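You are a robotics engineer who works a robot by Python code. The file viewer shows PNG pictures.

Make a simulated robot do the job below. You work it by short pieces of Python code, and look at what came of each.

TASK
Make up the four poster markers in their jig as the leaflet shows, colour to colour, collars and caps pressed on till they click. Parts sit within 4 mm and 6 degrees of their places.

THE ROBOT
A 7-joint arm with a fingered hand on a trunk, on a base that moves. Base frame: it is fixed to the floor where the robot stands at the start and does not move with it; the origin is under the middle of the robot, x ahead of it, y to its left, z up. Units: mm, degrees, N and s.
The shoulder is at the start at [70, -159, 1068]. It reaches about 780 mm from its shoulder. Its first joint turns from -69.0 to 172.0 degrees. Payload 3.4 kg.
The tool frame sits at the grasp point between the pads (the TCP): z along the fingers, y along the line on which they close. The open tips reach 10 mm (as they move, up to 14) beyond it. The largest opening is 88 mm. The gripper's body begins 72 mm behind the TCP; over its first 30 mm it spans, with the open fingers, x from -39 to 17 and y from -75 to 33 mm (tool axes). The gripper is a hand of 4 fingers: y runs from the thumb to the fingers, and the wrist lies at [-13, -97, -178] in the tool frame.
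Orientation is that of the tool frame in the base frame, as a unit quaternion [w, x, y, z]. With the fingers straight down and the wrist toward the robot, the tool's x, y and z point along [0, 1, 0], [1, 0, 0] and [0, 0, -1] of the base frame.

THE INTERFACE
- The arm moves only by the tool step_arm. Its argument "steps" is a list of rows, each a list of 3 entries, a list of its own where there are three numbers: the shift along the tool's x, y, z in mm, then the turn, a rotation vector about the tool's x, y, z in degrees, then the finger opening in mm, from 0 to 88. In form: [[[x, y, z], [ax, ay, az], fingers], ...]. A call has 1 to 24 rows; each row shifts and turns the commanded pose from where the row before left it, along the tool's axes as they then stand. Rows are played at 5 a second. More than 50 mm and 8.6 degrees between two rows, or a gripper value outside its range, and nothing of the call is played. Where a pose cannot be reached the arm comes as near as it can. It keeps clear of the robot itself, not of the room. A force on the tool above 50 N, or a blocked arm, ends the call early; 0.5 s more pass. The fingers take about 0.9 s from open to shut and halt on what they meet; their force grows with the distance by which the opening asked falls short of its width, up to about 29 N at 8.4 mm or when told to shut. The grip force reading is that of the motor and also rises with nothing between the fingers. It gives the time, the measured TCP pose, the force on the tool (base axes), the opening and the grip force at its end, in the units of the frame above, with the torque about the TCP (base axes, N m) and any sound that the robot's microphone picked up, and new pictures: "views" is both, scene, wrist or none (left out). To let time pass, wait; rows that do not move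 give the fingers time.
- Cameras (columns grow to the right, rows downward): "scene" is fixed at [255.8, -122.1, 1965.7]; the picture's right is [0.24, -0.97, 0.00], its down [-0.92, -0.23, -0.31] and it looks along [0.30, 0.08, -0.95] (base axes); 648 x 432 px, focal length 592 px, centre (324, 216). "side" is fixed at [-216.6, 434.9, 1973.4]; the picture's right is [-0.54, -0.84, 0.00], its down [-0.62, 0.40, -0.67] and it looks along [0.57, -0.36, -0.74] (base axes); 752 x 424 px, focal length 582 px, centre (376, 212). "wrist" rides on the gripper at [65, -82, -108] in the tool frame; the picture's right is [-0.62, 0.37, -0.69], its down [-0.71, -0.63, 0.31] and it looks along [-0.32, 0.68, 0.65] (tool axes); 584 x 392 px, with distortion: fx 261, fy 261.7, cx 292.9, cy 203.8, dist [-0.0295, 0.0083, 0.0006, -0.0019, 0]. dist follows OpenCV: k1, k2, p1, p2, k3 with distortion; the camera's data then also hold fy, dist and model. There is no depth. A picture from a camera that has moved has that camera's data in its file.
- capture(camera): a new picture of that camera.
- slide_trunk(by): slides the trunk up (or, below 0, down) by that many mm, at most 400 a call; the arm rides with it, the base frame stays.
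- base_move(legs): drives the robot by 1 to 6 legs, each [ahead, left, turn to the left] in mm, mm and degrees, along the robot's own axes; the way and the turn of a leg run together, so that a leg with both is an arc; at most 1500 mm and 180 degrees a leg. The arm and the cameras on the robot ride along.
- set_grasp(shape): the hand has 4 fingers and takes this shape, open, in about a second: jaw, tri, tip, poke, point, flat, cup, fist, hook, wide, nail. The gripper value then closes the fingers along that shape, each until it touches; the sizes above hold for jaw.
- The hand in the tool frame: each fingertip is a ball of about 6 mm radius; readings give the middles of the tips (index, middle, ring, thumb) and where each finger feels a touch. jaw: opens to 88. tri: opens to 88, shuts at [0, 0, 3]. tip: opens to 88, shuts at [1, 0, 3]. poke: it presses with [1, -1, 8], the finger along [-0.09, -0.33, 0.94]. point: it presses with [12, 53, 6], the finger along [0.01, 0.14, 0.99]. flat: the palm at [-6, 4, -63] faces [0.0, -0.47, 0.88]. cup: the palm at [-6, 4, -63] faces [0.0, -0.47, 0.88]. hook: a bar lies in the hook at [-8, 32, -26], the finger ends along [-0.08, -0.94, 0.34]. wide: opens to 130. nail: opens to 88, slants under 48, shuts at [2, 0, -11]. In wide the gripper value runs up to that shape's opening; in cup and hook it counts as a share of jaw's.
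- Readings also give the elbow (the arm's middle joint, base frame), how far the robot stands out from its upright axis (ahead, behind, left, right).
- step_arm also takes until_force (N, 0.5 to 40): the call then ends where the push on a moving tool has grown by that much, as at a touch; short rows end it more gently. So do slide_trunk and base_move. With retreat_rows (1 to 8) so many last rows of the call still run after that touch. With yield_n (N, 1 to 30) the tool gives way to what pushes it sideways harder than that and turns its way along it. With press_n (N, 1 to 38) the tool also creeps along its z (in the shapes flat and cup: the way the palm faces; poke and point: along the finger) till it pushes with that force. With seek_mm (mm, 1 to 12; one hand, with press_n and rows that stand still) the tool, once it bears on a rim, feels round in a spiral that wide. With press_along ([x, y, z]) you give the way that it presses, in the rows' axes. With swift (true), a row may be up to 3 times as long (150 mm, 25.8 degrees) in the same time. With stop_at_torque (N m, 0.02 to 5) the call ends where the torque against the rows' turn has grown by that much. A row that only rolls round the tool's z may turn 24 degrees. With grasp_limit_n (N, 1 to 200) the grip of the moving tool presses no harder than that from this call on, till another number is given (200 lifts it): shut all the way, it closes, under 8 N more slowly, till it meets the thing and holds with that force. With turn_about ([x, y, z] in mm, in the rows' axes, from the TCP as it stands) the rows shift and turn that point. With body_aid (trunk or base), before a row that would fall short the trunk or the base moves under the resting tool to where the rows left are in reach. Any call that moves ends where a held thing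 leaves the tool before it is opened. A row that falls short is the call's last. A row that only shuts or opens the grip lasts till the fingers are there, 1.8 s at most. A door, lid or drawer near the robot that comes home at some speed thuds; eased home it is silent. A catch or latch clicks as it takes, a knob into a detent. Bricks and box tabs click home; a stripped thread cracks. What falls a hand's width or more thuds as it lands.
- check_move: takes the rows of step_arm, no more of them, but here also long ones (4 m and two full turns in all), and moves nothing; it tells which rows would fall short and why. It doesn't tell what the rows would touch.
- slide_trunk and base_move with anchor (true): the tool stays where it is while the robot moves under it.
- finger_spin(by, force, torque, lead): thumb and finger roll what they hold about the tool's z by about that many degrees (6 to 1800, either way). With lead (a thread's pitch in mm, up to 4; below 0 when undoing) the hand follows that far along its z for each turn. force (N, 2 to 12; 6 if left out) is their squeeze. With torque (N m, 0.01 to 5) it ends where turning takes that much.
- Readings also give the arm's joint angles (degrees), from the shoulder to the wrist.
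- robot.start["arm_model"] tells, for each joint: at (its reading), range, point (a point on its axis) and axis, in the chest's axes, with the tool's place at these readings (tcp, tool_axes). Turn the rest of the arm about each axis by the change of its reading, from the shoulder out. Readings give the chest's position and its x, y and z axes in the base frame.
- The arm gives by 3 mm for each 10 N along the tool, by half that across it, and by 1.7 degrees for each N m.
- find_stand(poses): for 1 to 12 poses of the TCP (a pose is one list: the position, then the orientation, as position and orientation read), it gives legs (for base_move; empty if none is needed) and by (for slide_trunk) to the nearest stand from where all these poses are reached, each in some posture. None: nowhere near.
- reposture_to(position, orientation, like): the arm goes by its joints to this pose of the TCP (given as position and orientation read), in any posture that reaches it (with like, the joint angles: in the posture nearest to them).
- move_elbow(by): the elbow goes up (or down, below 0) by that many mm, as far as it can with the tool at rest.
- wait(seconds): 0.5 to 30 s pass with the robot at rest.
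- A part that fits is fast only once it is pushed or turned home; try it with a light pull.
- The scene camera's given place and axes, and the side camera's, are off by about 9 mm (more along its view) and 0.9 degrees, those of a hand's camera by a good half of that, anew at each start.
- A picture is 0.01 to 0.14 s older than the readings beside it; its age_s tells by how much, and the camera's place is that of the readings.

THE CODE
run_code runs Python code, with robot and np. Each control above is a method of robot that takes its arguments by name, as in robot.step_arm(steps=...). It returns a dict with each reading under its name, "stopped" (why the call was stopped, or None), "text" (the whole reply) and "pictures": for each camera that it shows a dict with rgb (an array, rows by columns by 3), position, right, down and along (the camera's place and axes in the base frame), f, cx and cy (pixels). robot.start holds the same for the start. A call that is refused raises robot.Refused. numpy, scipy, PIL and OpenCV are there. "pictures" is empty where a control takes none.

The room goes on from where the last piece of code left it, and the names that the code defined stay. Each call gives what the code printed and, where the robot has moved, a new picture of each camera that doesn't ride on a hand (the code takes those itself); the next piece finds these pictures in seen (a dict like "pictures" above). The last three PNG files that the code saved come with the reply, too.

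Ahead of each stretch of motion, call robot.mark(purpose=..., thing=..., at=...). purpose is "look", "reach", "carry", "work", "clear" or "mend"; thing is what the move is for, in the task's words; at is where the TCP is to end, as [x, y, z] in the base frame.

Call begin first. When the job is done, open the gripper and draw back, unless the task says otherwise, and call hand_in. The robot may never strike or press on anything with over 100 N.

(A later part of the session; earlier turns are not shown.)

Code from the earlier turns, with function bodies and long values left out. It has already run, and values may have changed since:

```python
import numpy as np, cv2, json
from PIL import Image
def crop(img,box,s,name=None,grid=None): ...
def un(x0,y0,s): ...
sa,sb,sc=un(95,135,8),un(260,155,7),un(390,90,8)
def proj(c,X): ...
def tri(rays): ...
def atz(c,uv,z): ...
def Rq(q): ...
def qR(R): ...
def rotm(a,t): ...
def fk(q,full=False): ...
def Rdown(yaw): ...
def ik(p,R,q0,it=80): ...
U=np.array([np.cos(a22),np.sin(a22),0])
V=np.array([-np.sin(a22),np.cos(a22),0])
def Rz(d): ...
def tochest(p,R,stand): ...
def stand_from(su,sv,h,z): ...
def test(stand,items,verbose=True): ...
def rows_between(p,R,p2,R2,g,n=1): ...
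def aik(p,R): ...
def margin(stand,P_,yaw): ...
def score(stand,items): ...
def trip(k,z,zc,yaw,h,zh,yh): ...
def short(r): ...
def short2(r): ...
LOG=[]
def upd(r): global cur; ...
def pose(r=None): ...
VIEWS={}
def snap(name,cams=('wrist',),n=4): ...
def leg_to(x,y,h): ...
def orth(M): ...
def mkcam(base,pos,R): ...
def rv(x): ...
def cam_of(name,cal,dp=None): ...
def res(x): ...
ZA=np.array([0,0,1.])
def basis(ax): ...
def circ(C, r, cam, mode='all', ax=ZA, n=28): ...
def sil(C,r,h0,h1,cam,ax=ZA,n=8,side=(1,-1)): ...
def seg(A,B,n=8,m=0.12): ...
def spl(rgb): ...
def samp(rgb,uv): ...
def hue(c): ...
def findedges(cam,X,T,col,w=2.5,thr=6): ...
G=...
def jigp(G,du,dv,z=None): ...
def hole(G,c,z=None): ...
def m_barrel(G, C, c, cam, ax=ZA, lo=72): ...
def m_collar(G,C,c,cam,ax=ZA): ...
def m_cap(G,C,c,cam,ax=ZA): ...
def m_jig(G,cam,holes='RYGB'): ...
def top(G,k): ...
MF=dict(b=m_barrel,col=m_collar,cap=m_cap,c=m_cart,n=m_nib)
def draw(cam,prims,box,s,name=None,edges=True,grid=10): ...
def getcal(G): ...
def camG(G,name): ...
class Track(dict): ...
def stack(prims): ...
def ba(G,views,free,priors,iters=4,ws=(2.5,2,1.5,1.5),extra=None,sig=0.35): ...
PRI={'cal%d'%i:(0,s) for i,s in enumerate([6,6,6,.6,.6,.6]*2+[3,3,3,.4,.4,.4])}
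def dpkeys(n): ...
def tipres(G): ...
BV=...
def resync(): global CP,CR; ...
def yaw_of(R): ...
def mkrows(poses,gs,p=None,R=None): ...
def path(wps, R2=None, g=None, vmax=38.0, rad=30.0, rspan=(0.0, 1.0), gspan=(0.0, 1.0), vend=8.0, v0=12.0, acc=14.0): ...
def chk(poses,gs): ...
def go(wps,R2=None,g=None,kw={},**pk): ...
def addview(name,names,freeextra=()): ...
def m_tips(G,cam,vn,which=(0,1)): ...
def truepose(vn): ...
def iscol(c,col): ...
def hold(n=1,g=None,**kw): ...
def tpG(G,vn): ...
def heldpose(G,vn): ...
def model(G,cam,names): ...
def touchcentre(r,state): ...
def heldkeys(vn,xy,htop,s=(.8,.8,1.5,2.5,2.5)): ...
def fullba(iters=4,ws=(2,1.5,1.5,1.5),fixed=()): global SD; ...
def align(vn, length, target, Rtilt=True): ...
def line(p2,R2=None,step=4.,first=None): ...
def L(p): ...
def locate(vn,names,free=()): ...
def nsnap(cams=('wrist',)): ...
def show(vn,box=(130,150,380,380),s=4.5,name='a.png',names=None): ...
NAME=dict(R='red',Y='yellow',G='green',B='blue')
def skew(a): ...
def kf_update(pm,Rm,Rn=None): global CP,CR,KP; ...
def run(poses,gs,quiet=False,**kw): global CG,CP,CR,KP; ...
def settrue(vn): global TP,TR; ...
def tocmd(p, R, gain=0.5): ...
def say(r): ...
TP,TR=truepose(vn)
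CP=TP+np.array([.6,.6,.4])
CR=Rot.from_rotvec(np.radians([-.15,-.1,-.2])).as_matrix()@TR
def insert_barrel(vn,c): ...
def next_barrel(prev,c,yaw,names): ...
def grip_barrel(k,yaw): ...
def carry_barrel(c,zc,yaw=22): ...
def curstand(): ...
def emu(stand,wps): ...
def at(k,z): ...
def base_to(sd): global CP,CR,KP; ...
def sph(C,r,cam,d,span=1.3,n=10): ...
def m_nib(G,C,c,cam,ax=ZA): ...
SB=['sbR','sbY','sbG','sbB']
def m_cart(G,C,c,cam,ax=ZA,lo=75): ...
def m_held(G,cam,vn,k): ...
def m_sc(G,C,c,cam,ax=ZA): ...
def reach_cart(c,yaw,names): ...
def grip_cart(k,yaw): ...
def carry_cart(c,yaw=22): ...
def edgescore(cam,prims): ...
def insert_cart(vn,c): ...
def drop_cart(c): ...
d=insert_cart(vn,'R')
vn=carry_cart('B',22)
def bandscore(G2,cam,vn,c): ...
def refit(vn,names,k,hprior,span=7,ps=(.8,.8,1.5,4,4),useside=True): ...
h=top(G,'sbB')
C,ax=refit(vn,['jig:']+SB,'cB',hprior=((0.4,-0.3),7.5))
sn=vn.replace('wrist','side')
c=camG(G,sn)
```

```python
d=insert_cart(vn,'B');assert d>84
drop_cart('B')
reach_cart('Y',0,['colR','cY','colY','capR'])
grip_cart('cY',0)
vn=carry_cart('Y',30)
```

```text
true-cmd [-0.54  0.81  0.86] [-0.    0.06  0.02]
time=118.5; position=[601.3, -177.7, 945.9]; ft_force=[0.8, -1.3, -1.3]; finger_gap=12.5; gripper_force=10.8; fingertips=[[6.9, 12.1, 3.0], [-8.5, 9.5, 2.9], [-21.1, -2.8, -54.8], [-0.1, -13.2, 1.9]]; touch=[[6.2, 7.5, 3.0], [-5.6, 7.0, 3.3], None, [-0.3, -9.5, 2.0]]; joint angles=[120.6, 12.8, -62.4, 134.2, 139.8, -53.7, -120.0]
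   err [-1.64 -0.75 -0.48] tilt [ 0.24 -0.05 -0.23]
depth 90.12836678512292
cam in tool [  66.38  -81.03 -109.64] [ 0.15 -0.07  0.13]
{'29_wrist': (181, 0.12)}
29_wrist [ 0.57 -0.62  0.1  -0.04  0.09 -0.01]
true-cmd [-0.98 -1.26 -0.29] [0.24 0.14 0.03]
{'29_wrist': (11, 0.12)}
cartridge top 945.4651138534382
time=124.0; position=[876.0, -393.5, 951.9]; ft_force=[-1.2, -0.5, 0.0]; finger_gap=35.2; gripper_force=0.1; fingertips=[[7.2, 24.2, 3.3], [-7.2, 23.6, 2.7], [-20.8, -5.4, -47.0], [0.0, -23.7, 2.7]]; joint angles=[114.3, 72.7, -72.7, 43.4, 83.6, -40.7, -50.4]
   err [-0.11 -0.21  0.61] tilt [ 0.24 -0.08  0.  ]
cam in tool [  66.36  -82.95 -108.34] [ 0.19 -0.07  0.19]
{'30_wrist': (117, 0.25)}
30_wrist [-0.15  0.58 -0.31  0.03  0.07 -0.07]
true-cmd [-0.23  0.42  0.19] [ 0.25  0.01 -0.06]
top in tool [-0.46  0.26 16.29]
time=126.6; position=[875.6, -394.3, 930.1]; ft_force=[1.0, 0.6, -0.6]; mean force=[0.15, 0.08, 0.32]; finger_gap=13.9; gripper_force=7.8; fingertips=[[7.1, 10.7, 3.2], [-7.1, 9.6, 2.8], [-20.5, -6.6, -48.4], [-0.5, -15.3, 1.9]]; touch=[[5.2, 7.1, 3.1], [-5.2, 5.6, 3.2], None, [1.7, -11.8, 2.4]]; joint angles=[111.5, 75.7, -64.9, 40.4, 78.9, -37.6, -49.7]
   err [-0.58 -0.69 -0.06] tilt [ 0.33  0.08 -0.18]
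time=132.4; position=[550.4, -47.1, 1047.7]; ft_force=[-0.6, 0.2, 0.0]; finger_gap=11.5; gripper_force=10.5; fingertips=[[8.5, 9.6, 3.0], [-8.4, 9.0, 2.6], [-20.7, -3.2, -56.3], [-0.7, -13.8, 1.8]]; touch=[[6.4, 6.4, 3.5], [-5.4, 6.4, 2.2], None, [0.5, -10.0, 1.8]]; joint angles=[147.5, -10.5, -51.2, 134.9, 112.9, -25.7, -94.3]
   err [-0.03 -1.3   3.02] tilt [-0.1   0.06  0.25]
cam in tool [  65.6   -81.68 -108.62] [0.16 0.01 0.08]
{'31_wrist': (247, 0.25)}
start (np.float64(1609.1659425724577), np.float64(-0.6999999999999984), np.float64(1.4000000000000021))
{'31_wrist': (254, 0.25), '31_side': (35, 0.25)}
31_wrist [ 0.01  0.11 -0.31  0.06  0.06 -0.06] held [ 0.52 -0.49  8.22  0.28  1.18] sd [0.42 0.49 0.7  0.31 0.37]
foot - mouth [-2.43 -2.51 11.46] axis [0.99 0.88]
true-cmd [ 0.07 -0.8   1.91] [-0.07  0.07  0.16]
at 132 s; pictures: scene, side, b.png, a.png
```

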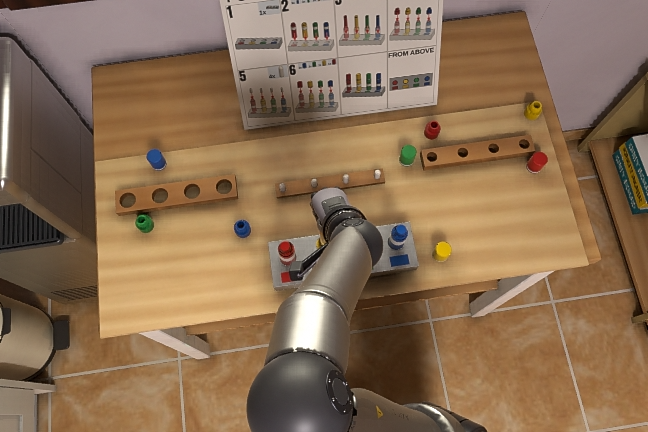

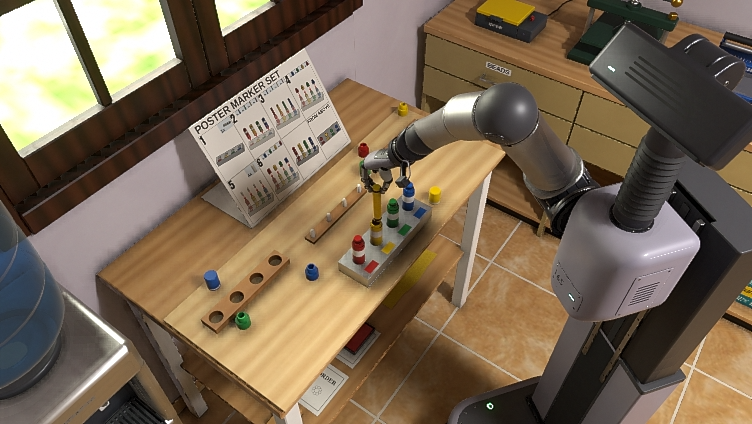

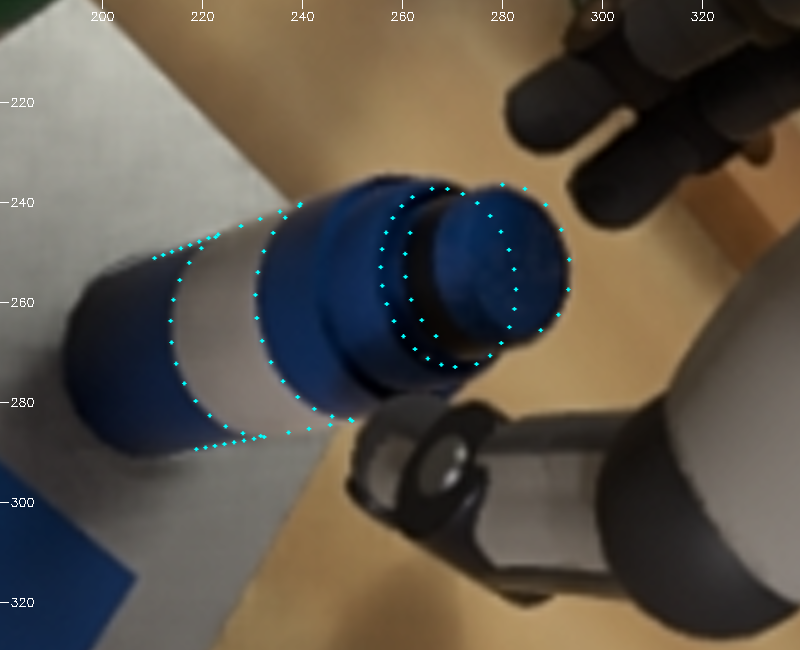

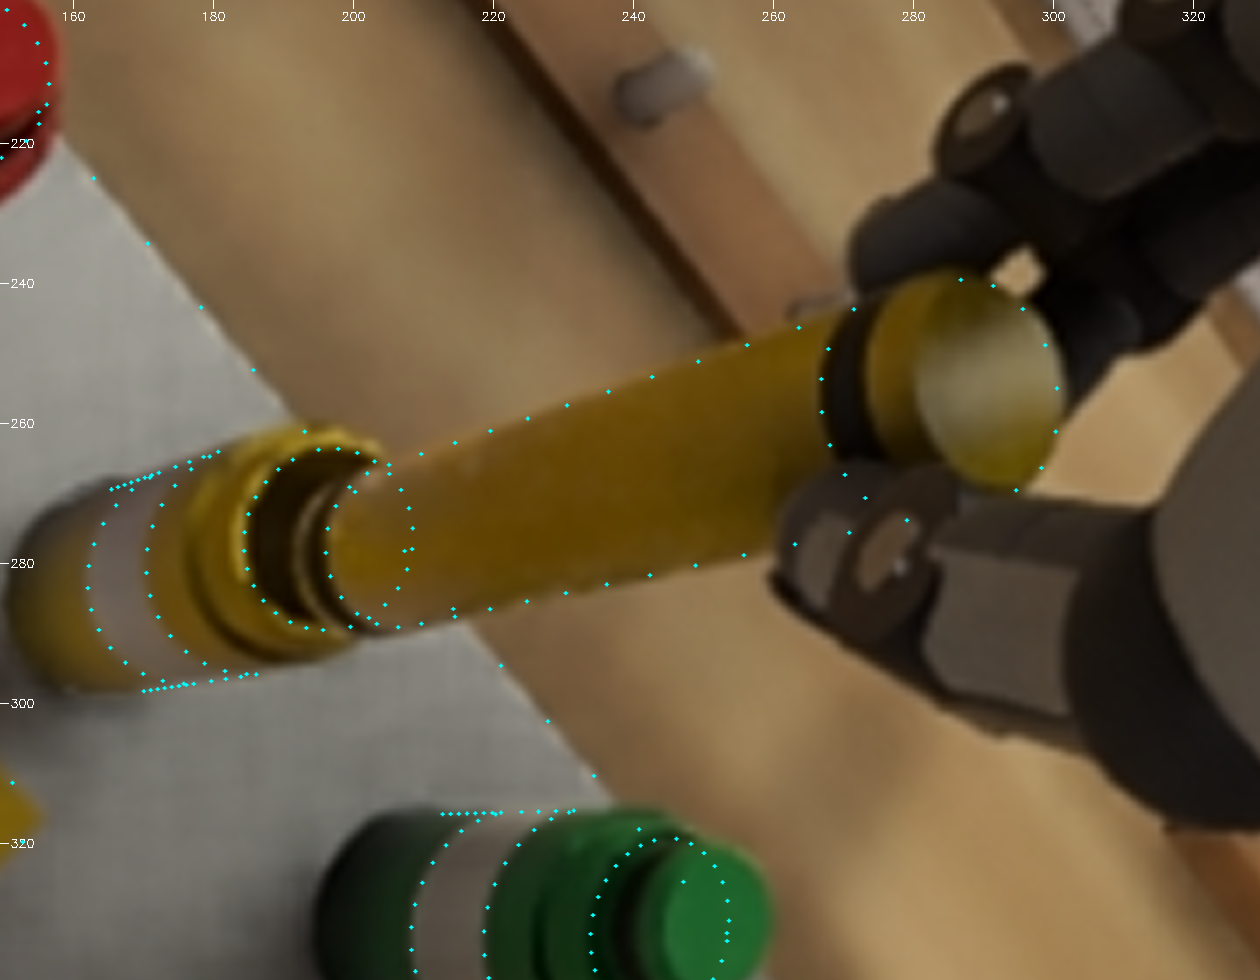

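```python
d=insert_cart(vn,'Y');assert d>84
drop_cart('Y')
G['col_hs']=14.5;G['col_rn']=10.8;G['col_rt']=10.2
def m_collar(G,C,c,cam,ax=ZA):
    return [(circ(C,G['col_ri'],cam,'all',ax,16),c),(circ(C,G['col_rt'],cam,'far',ax,20),c),(sil(C,G['col_r'],-G['col_h']+3,-G['col_hs']-2,cam,ax,6),c),(circ(C-ax*G['col_h'],G['col_r'],cam,'near',ax),c),
            (circ(C-ax*G['col_hs'],G['col_r'],cam,'near',ax),c)]
MF['col']=m_collar
def pair(vns,k,s=7,half=42):
    ims=[]
    for vn in vns:
        c=camG(G,vn);u,v_=proj(c,top(G,k[vn] if isinstance(k,dict) else k)-[0,0,16]).round().astype(int)
        ims.append(draw(c,model(G,c,[k[vn] if isinstance(k,dict) else k]),(u-half,v_-half,u+half,v_+half),s,None,False,None))
    return np.hstack(ims)
Image.fromarray(np.vstack([pair(['2_wrist','18_wrist'],'colB',9,33),pair(['20_wrist','30_wrist'],{'20_wrist':'colR','30_wrist':'colY'},9,33)])).save('a.png')
```

```text
true-cmd [ 0.07 -0.8   1.91] [-0.07  0.07  0.16]
time=137.0; position=[551.5, -44.6, 945.7]; ft_force=[0.1, 0.4, -0.3]; finger_gap=12.0; gripper_force=10.9; fingertips=[[7.0, 10.9, 3.3], [-8.4, 9.0, 2.6], [-20.7, -3.2, -56.3], [0.2, -15.1, 2.5]]; touch=[[4.9, 7.5, 3.0], [-6.2, 6.3, 4.0], None, [0.0, -11.3, 1.7]]; joint angles=[121.6, -8.8, -48.1, 132.9, 144.7, -41.8, -109.3]
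   err [ 0.47  1.05 -0.68] tilt [-0.14  0.36  0.14]
depth 89.30775251915998
cam in tool [  65.15  -82.58 -108.41] [ 0.11 -0.    0.09]
{'32_wrist': (204, 0.25)}
32_wrist [-0.59 -0.51  0.17 -0.04  0.22  0.02]
true-cmd [-0.3   0.46 -0.2 ] [-0.11  0.39  0.16]
{'32_wrist': (4, 0.19)}
cartridge top 946.1467876580333
at 138 s; pictures: scene, side, b.png, a.png
```

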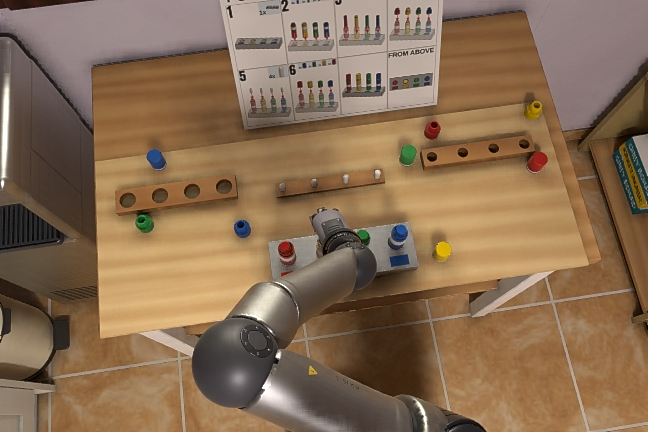

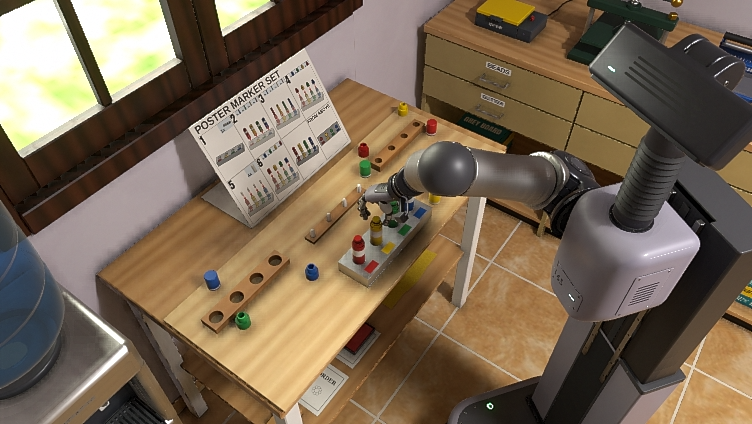

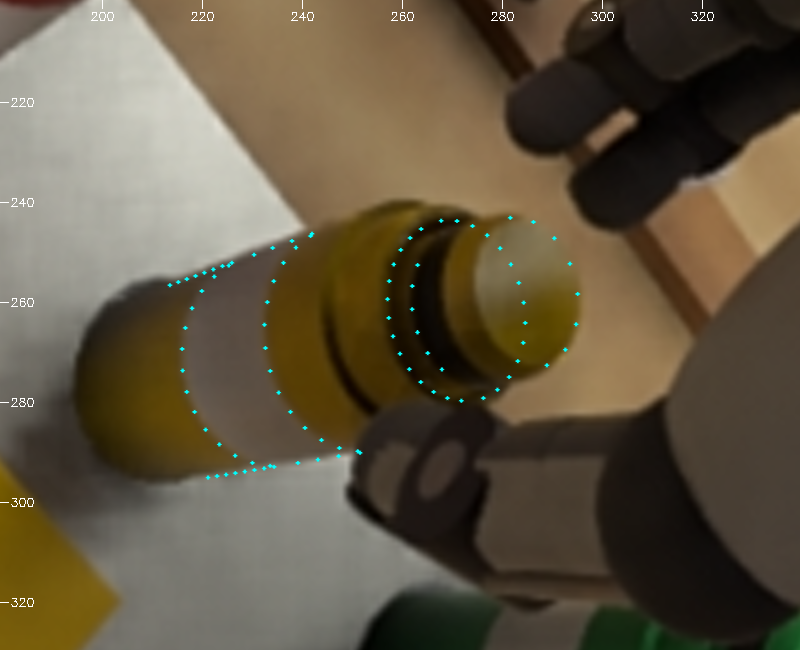

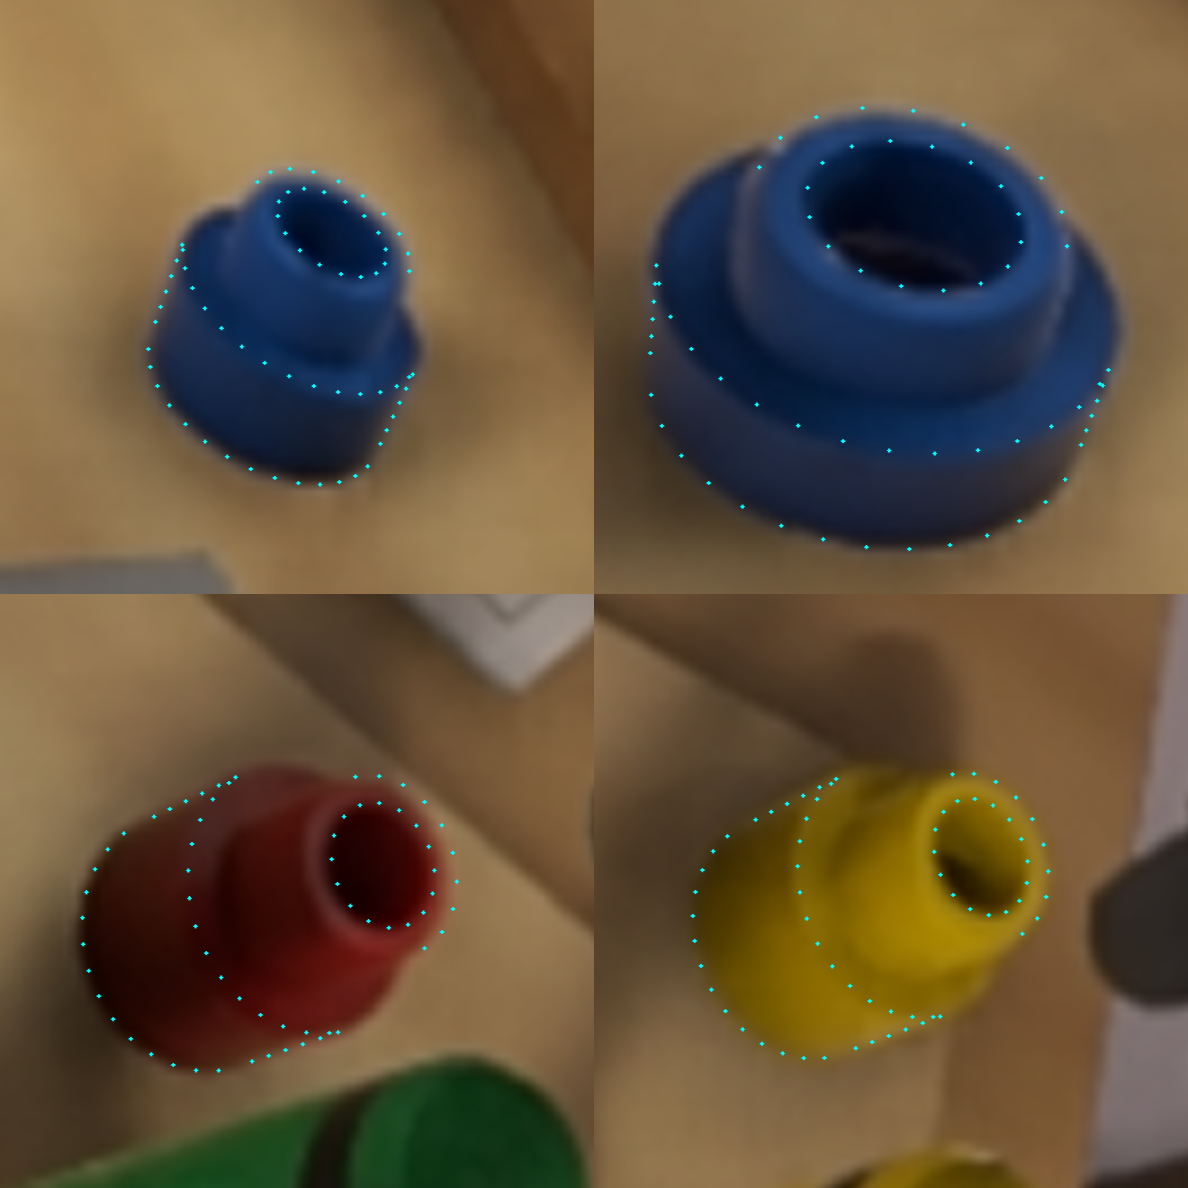

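```python
BV['30_wrist']=['colR','cY','colY','capR'];BV['27_wrist']=['capG','colR','cB','cY','colY','capR'];BV['24_wrist']=['capG','colR','cR','cY','colY','capR']
vs={k:BV[k] for k in['2_wrist','3_wrist','4_wrist','18_wrist','20_wrist','24_wrist','27_wrist','30_wrist','16_wrist','14_wrist','0_side','0_scene']}
fr=['col_hs','col_rt','col_ri','col_r','col_h','col_top']+[k+a for k in('colR','colY','colG','colB','capR','capG') for a in'xy']+sum([dpkeys(n) for n in vs if n.endswith('wrist')],[])
ba(G,vs,fr,PRI,4,ws=(2,1.5));print({k:round(float(G[k]),1) for k in fr if '_dp' not in k})
cS=camG(G,'0_scene')
uvz=lambda X:(round(X@U,1),round(X@V,1),round(X[2],1))
print('leaflet',[uvz(atz(cS,uv,828)) for uv in[(244.5,129.3),(436,104)]])
print('cart rack',[uvz(atz(cS,sc(*uv),844)) for uv in[(255,480),(275,622),(1030,374),(1160,492)]])
print('barrel rack',[uvz(atz(cS,sa(*uv),844)) for uv in[(172,622),(1135,493),(1118,316)]])
c3=camG(G,'3_wrist');f3=un(140,170,8);print('barrel rack w',[uvz(atz(c3,f3(*uv),844)) for uv in[(655,808),(885,792),(612,0)]],uvz(atz(c3,f3(608,820),828)))
for k in['colR','colY','colG','colB']:print(k,uvz(top(G,k)))
def reach_part(k,thing,yaw,names,zsafe,g,dz,hover=16,free=()):
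    tc=top(G,k)
    robot.mark(purpose='reach',thing=thing,at=L(tc+[0,0,dz]))
    go([np.r_[CP[:2],zsafe],tc+[0,0,min(75,zsafe-tc[2])],tc+[0,0,hover]],Rdown(yaw),g,rad=[20,40],rspan=(.1,.85),gspan=(.15,1))
    vn=nsnap();locate(vn,names,free);d=TR.T@(top(G,k)-TP);print('top in tool',d);show(vn,(130,150,380,380),names=names);return vn
```

```text
{'2_wrist': (642, 0.12), '3_wrist': (461, 0.12), '4_wrist': (432, 0.12), '18_wrist': (290, 0.12), '20_wrist': (177, 0.12), '24_wrist': (199, 0.25), '27_wrist': (178, 0.12), '30_wrist': (149, 0.12), '16_wrist': (105, 0.12), '14_wrist': (160, 0.12), '0_side': (1084, 0.12), '0_scene': (1064, 0.12)}
{'col_hs': 15.6, 'col_rt': 9.8, 'col_ri': 7.1, 'col_r': 15.8, 'col_h': 36.2, 'col_top': 864.2, 'colRx': 868.8, 'colRy': -203.0, 'colYx': 964.0, 'colYy': -403.9, 'colGx': 531.0, 'colGy': 320.0, 'colBx': 566.1, 'colBy': 126.9, 'capRx': 841.0, 'capRy': -423.7, 'capGx': 794.9, 'capGy': -163.2}
leaflet [(np.float64(796.7), np.float64(-121.7), np.float64(828.0)), (np.float64(794.9), np.float64(-538.6), np.float64(828.0))]
cart rack [(np.float64(686.1), np.float64(-481.7), np.float64(844.0)), (np.float64(646.0), np.float64(-478.8), np.float64(844.0)), (np.float64(685.5), np.float64(-688.1), np.float64(844.0)), (np.float64(647.5), np.float64(-712.8), np.float64(844.0))]
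barrel rack [(np.float64(642.4), np.float64(151.6), np.float64(844.0)), (np.float64(640.6), np.float64(-91.0), np.float64(844.0)), (np.float64(689.6), np.float64(-91.5), np.float64(844.0))]
barrel rack w [(np.float64(641.6), np.float64(-91.5), np.float64(844.0)), (np.float64(690.3), np.float64(-91.6), np.float64(844.0)), (np.float64(641.9), np.float64(62.3), np.float64(844.0))] (np.float64(641.4), np.float64(-91.5), np.float64(828.0))
colR (np.float64(729.5), np.float64(-513.6), np.float64(864.2))
colY (np.float64(742.5), np.float64(-735.6), np.float64(864.2))
colG (np.float64(612.2), np.float64(97.8), np.float64(864.2))
colB (np.float64(572.4), np.float64(-94.5), np.float64(864.2))
at 138 s; pictures: none, as the robot has not moved
```

```python
vn=reach_part('colR','red collar',10,['colR','capG','colY','capR'],985,48,-19,hover=16)
```

```text
time=141.6; position=[868.5, -203.6, 879.1]; ft_force=[-0.1, -0.2, -0.3]; finger_gap=46.1; gripper_force=0.1; fingertips=[[7.3, 29.4, 3.4], [-7.9, 29.9, 2.8], [-20.5, -6.2, -47.5], [0.2, -30.9, 3.2]]; joint angles=[93.6, 55.2, -46.8, 48.0, 87.4, -29.3, -51.8]
   err [-0.25 -0.63 -1.06] tilt [ 0.09 -0.07 -0.02]
cam in tool [  66.36  -80.17 -109.04] [-0.02 -0.05  0.14]
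{'33_wrist': (165, 0.25)}
33_wrist [ 1.    0.19  0.28  0.03 -0.    0.07]
true-cmd [ 0.81 -0.31 -0.56] [ 0.11 -0.08  0.05]
top in tool [ 0.54 -0.68 15.22]
at 142 s; pictures: scene, side, a.png
```

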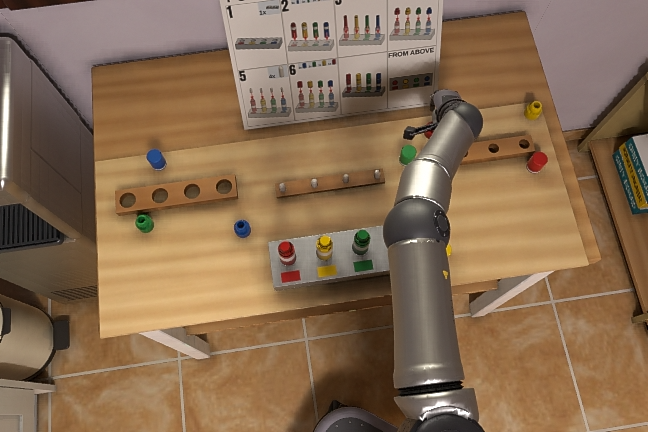

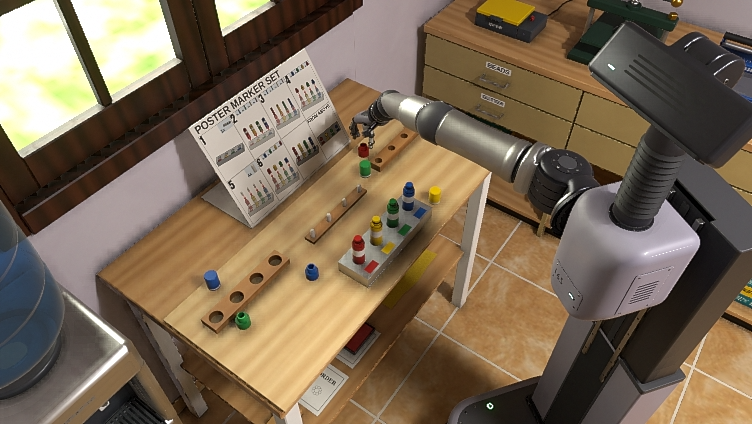

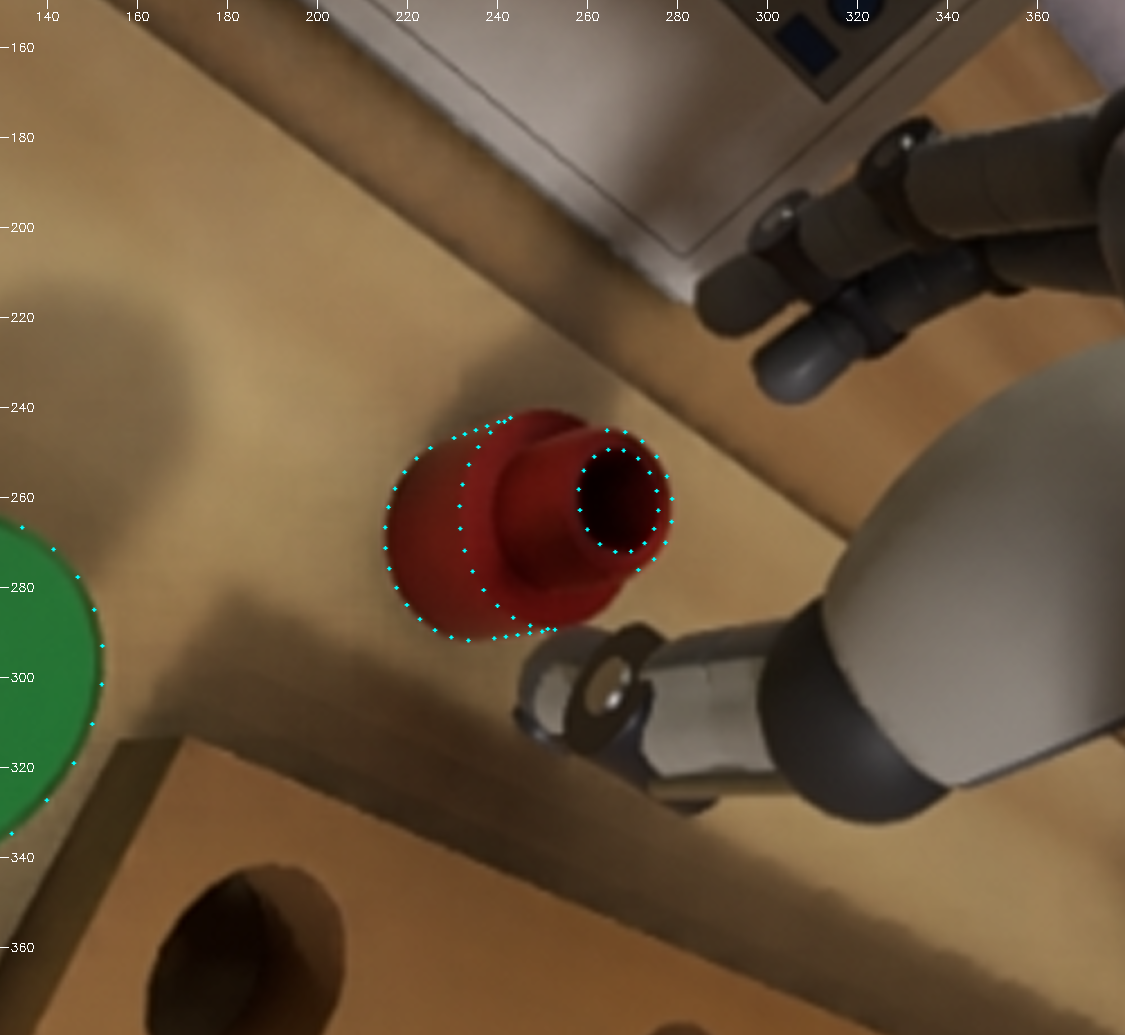

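```python
def grip_part(k,yaw,dz,g,lim,gap,guard=False):
    p2,R2=tocmd(top(G,k)+[0,0,dz],Rdown(yaw))
    r=go([p2+[0,0,min(20,(CP[2]-p2[2])*.6)],p2],R2,g,rad=6,kw=dict(quiet=True,**(dict(until_force=5) if guard else {})))
    assert not r['stopped'],r['text']
    r=hold(1,0,grasp_limit_n=lim)
    assert gap[0]<r['finger_gap']<gap[1] and sum(t is not None for t in r['touch'])>=2
def carry_col(c,yaw,ht=22.,zc=1000,names=None):
    h=top(G,'sb'+c)
    robot.mark(purpose='carry',thing=NAME[c]+' collar',at=L(h+[0,0,7]))
    r=go([np.r_[CP[:2],zc-25],np.r_[h[:2],zc+4],np.r_[h[:2],G['sc_top']+G['col_h']-ht+3+6]],Rdown(yaw),rad=[70,20],rspan=(.2,.9),v0=8,acc=10)
    return fit_col(c,ht,names)
def fit_col(c,ht=22.,names=None):
    h=top(G,'sb'+c);vn=nsnap(('wrist','side'))
    C,ax=refit(vn,names or ['jig:']+SB,'col'+c,hprior=(touchcentre(15.3,cur)*.5,ht),span=4,useside=False);print('foot - barrel top',C-ax*G['col_h']-h,'axis',np.degrees(ax[:2]))
    show(vn,(170,190,350,340),7,names=['held:%s:col%s'%(vn,c),'sb'+c,'jig:']);settrue(vn);return vn
def m_barrel2(G,C,c,cam,ax=ZA,lo=62):
    return [(sil(C,G['b_r'],-lo,-G['b_w0']-3,cam,ax),c),(sil(C,G['b_r'],-G['b_w0']+3,-G['b_w1']-3,cam,ax,4),'W'),
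      (circ(C-ax*G['b_w0'],G['b_r'],cam,'near',ax),c),(circ(C-ax*G['b_w1'],G['b_r'],cam,'near',ax),c)]
MF['sb']=m_barrel2
grip_part('colR',10,-19,44,20,(20,30),guard=True)
vn=carry_col('R',35)
```

```text
time=145.6; position=[868.9, -203.6, 845.3]; ft_force=[-0.5, 0.9, -0.7]; mean force=[0.08, 0.24, 0.14]; finger_gap=25.9; gripper_force=18.0; fingertips=[[8.0, 18.7, 3.2], [-7.7, 17.6, 2.0], [-21.2, -6.2, -48.5], [-0.2, -17.9, 2.7]]; touch=[[7.2, 16.2, 3.0], [-6.0, 14.8, 3.5], None, [0.7, -15.0, 1.9]]; joint angles=[82.5, 57.2, -37.3, 41.3, 87.2, -27.2, -49.9]
   err [ 0.42 -0.67 -0.16] tilt [ 0.13 -0.1   0.01]
time=149.9; position=[524.6, 22.5, 968.2]; ft_force=[-0.3, 0.1, -0.3]; finger_gap=22.9; gripper_force=14.2; fingertips=[[6.7, 17.3, 3.1], [-7.0, 16.5, 2.6], [-21.0, -3.8, -55.6], [0.1, -18.9, 2.8]]; touch=[[5.6, 16.5, 2.8], [-5.1, 15.0, 5.6], None, [1.2, -14.6, 2.4]]; joint angles=[129.1, -15.4, -41.0, 128.2, 137.2, -29.9, -101.6]
   err [ 0.49  1.79 -0.86] tilt [-0.05 -0.1   0.13]
cam in tool [  66.27  -82.38 -108.19] [ 0.05 -0.02  0.13]
{'34_wrist': (102, 0.25)}
start (np.float64(2129.628641877981), np.float64(-0.4000000000000008), np.float64(3.599999999999998))
{'34_wrist': (144, 0.25)}
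34_wrist [-1.08 -0.21 -0.03 -0.08  0.05  0.06] held [ 1.44  0.75 22.58  0.27  2.33] sd [0.27 0.46 0.5  0.68 0.99]
foot - barrel top [-1.21  2.77 17.69] axis [1.7 1.7]
true-cmd [-0.72  1.19 -0.62] [-0.12 -0.03  0.2 ]
at 150 s; pictures: scene, side, a.png
```

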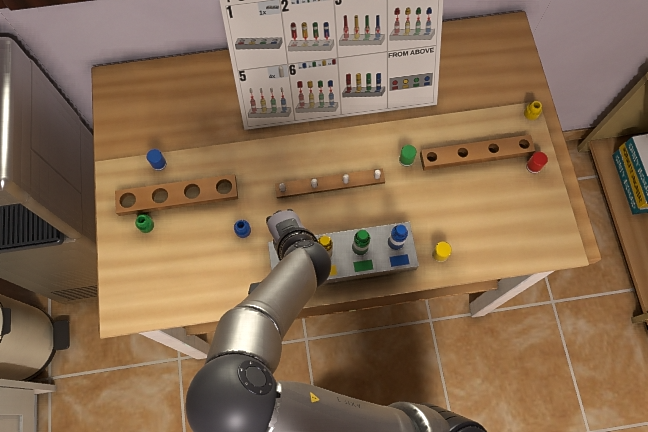

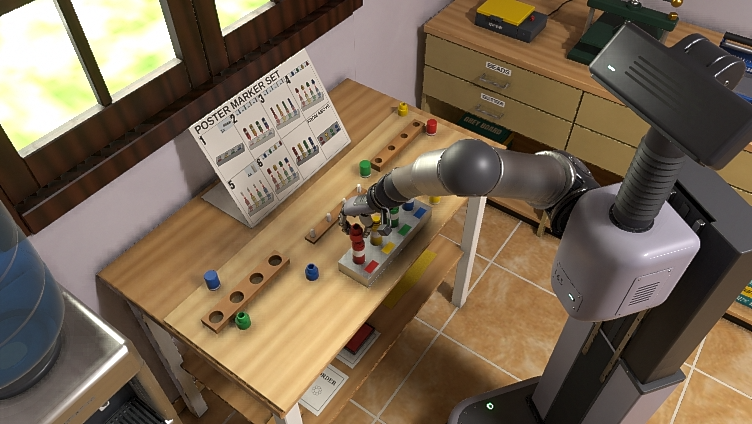

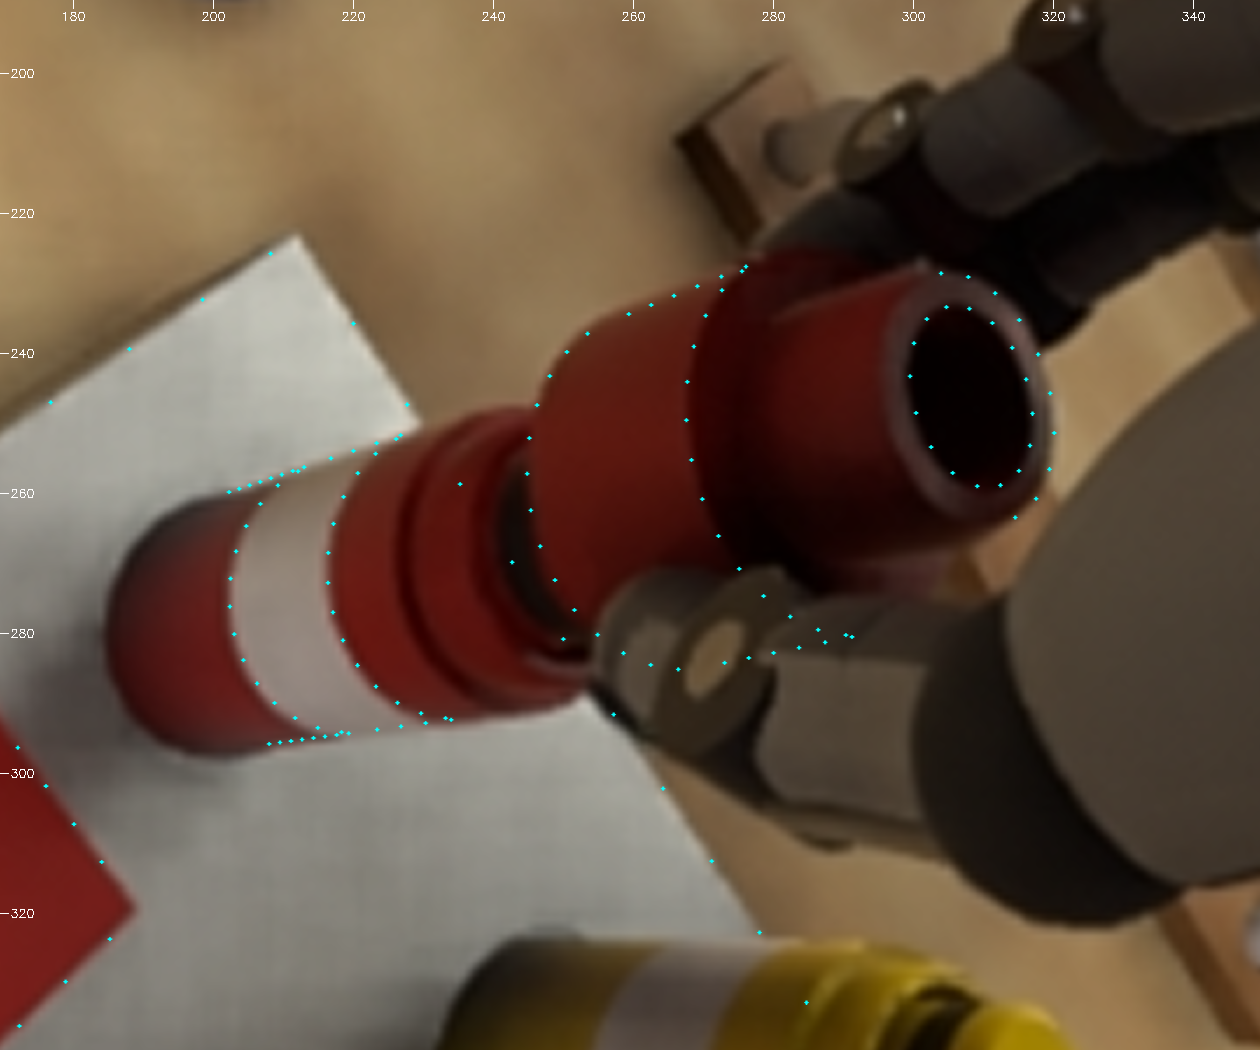

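```python
def seat_col(vn,c):
    settrue(vn);h=top(G,'sb'+c);p2,R2=tocmd(*align(vn,G['col_h'],h+[0,0,14]))
    ps,gs=line(p2+[0,0,-12],R2,4,first=p2);n=len(ps);ps+=[(p2+[0,0,-12-2*(i+1)],R2) for i in range(7)];gs=[0]*len(ps);assert chk(ps,gs)
    r=run(ps,gs,until_force=4)
    global Z0;Z0=p2[2]-14
    print('foot below barrel top',Z0-cur['position'][2])
C,ax=refit(vn,['jig:']+SB,'colR',hprior=((.3,.5),22.3),span=3,ps=(.7,.7,1.,1.5,1.5),useside=False)
seat_col(vn,'R')
vn=fit_col('R',22.5)
```

```text
{'34_wrist': (102, 0.25)}
start (np.float64(1727.60704332534), np.float64(2.6999999999999966), np.float64(2.9999999999999964))
{'34_wrist': (142, 0.25)}
34_wrist [-1.08 -0.21 -0.03 -0.08  0.05  0.06] held [ 1.39  1.05 22.55  0.38  1.07] sd [0.26 0.42 0.46 0.64 0.78]
true-cmd [-0.72  1.19 -0.62] [-0.12 -0.03  0.2 ]
stopped=stopped in row 11: the force on the tool changed by as much as was asked; the commanded pose now lies on the row's line, as far along as the tool got; time=152.7; position=[523.1, 18.5, 943.3]; ft_force=[-0.3, -0.5, -1.3]; finger_gap=21.8; gripper_force=19.9; fingertips=[[8.4, 17.7, 3.3], [-7.5, 17.0, 2.4], [-21.0, -3.8, -55.6], [-0.9, -18.2, 3.1]]; touch=[[7.5, 15.7, 3.9], [-7.3, 14.9, 4.2], None, [-0.6, -15.0, 2.0]]; joint angles=[121.9, -16.8, -41.9, 128.3, 145.2, -35.8, -104.1]; heard=snap
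   err [-1.28  0.18  4.5 ] tilt [ 0.03 -0.14  0.14]
foot below barrel top 7.497058273497032
cam in tool [  66.12  -81.15 -108.03] [ 0.01  0.04 -0.02]
{'35_wrist': (102, 0.25)}
start (np.float64(1624.9941811659), np.float64(1.9999999999999982), np.float64(3.599999999999998))
{'35_wrist': (131, 0.25)}
35_wrist [-0.36  0.54 -0.42  0.03  0.05 -0.01] held [ 1.03  1.16 22.65  1.29  1.7 ] sd [0.32 0.5  0.53 0.84 0.99]
foot - barrel top [-0.96 -0.34 -7.5 ] axis [-0.09  1.  ]
true-cmd [-1.31  0.72 -0.42] [ 0.05 -0.07  0.12]
at 153 s; pictures: scene, side, a.png
```

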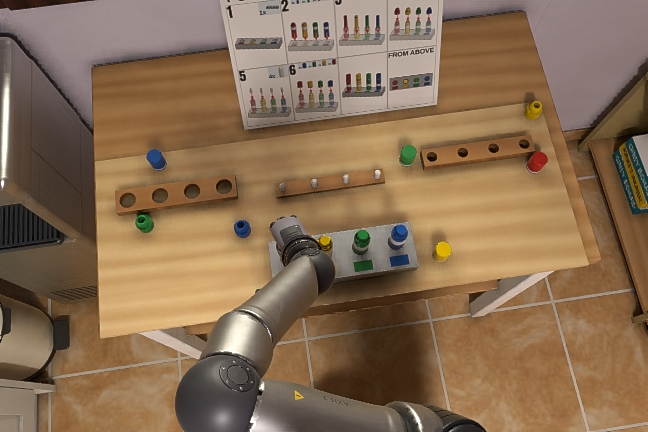

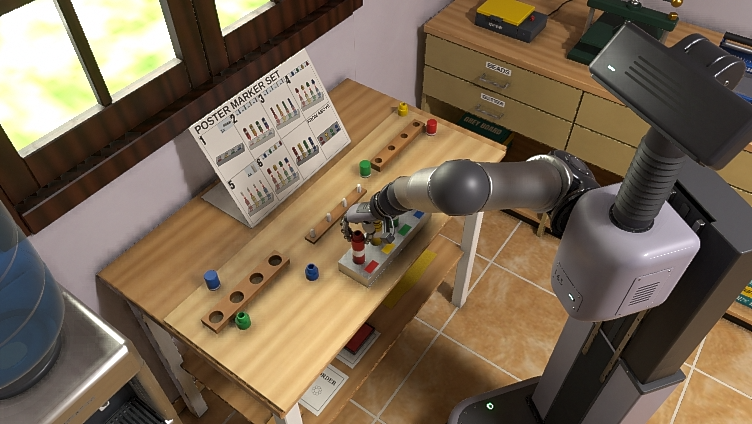

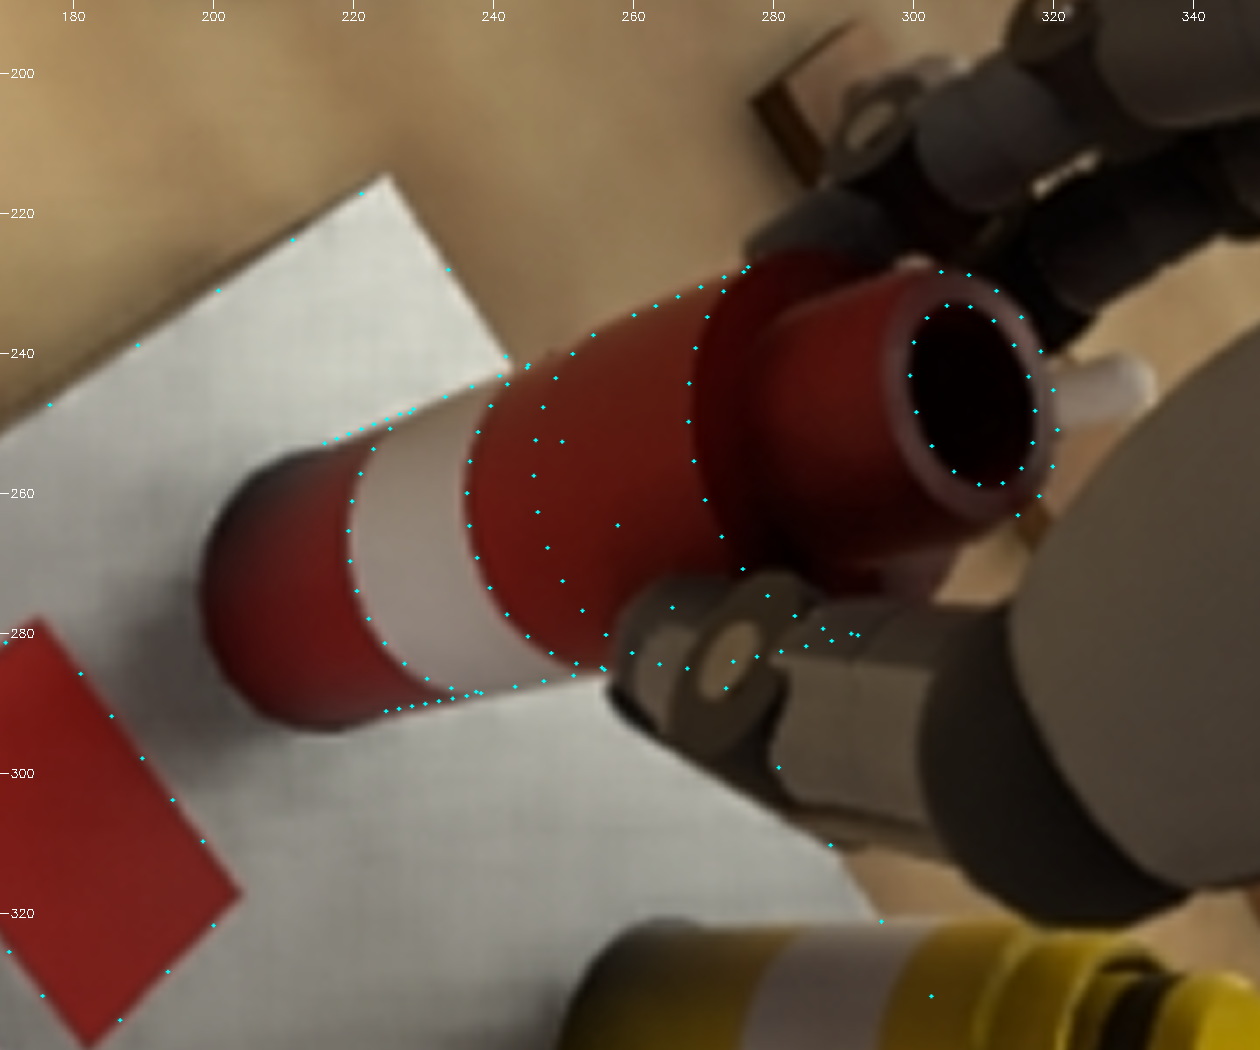

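```python
print(LOG[-1]['text'])
robot.mark(purpose='work',thing='red collar',at=L(CP))
z0=cur['position'][2]
r=hold(5,0,press_n=12)
print(r['text'])
vn=nsnap();a=crop(VIEWS[vn]['rgb'],(170,190,350,340),4)
r=run(*line(np.r_[CP[:2],z0+4],CR,1.5),until_force=5)
vn=nsnap();b=crop(VIEWS[vn]['rgb'],(170,190,350,340),4);Image.fromarray(np.hstack([a,b])).save('a.png')
```

```text
time: 152.7
position: [523.1, 18.5, 943.3]
orientation: [0.002, 0.46, 0.888, 0.011]
ft_force: [-0.3, -0.5, -1.3]
wrist_torque: [0.02, -0.03, -0.01]
finger_gap: 21.8
gripper_force: 19.9
shape: tri
fingertips: [[8.4, 17.7, 3.3], [-7.5, 17.0, 2.4], [-21.0, -3.8, -55.6], [-0.9, -18.2, 3.1]]
touch: [[7.5, 15.7, 3.9], [-7.3, 14.9, 4.2], -, [-0.6, -15.0, 2.0]]
joint angles: [121.9, -16.8, -41.9, 128.3, 145.2, -35.8, -104.1]
elbow: [246.7, -9.8, 1330.3]
joints allow a turn about the tool's z of: [280.0, -130.0]
trunk travel left (down, up): [-827.0, 13.0]
robot x, y, heading: [77.8, -287.9, 75.6]
stands out: [449.0, 256.0, 264.0, 402.0]
chest position: [78.1, -285.9, 1204.4]
chest axes: [[0.2495, 0.9684, -0.0006], [-0.9684, 0.2495, 0.0009], [0.0011, 0.0004, 1.0]]
heard: snap
stopped in row 11: the force on the tool changed by as much as was asked; the commanded pose now lies on the row's line, as far along as the tool got
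time=153.9; position=[523.3, 19.5, 940.9]; ft_force=[0.2, -0.8, 10.8]; mean force=[0.24, -0.35, 8.08]; finger_gap=23.2; gripper_force=20.2; fingertips=[[7.1, 17.9, 2.8], [-8.2, 16.6, 2.7], [-21.0, -3.8, -55.6], [-0.9, -18.2, 3.1]]; touch=[[6.7, 14.9, 2.9], [-6.7, 14.1, 3.7], None, [-0.7, -15.0, 2.2]]; joint angles=[120.9, -16.8, -42.1, 127.9, 146.2, -36.4, -104.2]
   err [-0.75  1.19 -2.4 ] tilt [ 0.53 -0.39  0.12]
time: 153.9
position: [523.3, 19.5, 940.9]
orientation: [0.002, 0.46, 0.888, 0.016]
ft_force: [0.2, -0.8, 10.8]
mean force: [0.24, -0.35, 8.08]
wrist_torque: [0.02, -0.03, -0.03]
finger_gap: 23.2
gripper_force: 20.2
shape: tri
fingertips: [[7.1, 17.9, 2.8], [-8.2, 16.6, 2.7], [-21.0, -3.8, -55.6], [-0.9, -18.2, 3.1]]
touch: [[6.7, 14.9, 2.9], [-6.7, 14.1, 3.7], -, [-0.7, -15.0, 2.2]]
joint angles: [120.9, -16.8, -42.1, 127.9, 146.2, -36.4, -104.2]
elbow: [246.2, -4.3, 1327.5]
joints allow a turn about the tool's z of: [280.0, -130.0]
trunk travel left (down, up): [-827.0, 13.0]
robot x, y, heading: [77.8, -287.9, 75.6]
stands out: [448.0, 256.0, 264.0, 403.0]
chest position: [76.4, -288.5, 1203.4]
chest axes: [[0.2495, 0.9684, 0.0007], [-0.9684, 0.2495, -0.0001], [-0.0003, -0.0006, 1.0]]
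cam in tool [  66.75  -81.56 -109.08] [0.14 0.   0.08]
time=155.5; position=[523.1, 18.5, 942.3]; ft_force=[0.4, -1.2, 1.8]; finger_gap=22.0; gripper_force=13.8; fingertips=[[7.1, 17.9, 2.8], [-8.2, 16.9, 2.6], [-21.0, -3.8, -55.6], [0.9, -19.6, 2.4]]; touch=[[6.7, 15.4, 3.2], [-5.9, 13.9, 4.6], None, [1.4, -14.7, 2.4]]; joint angles=[121.7, -16.8, -42.0, 128.0, 144.8, -35.6, -103.6]
   err [-0.75 -0.1  -5.  ] tilt [-0.18  0.12 -0.04]
cam in tool [  66.32  -81.87 -108.57] [ 0.07 -0.02  0.13]
at 156 s; pictures: scene, side, a.png
```

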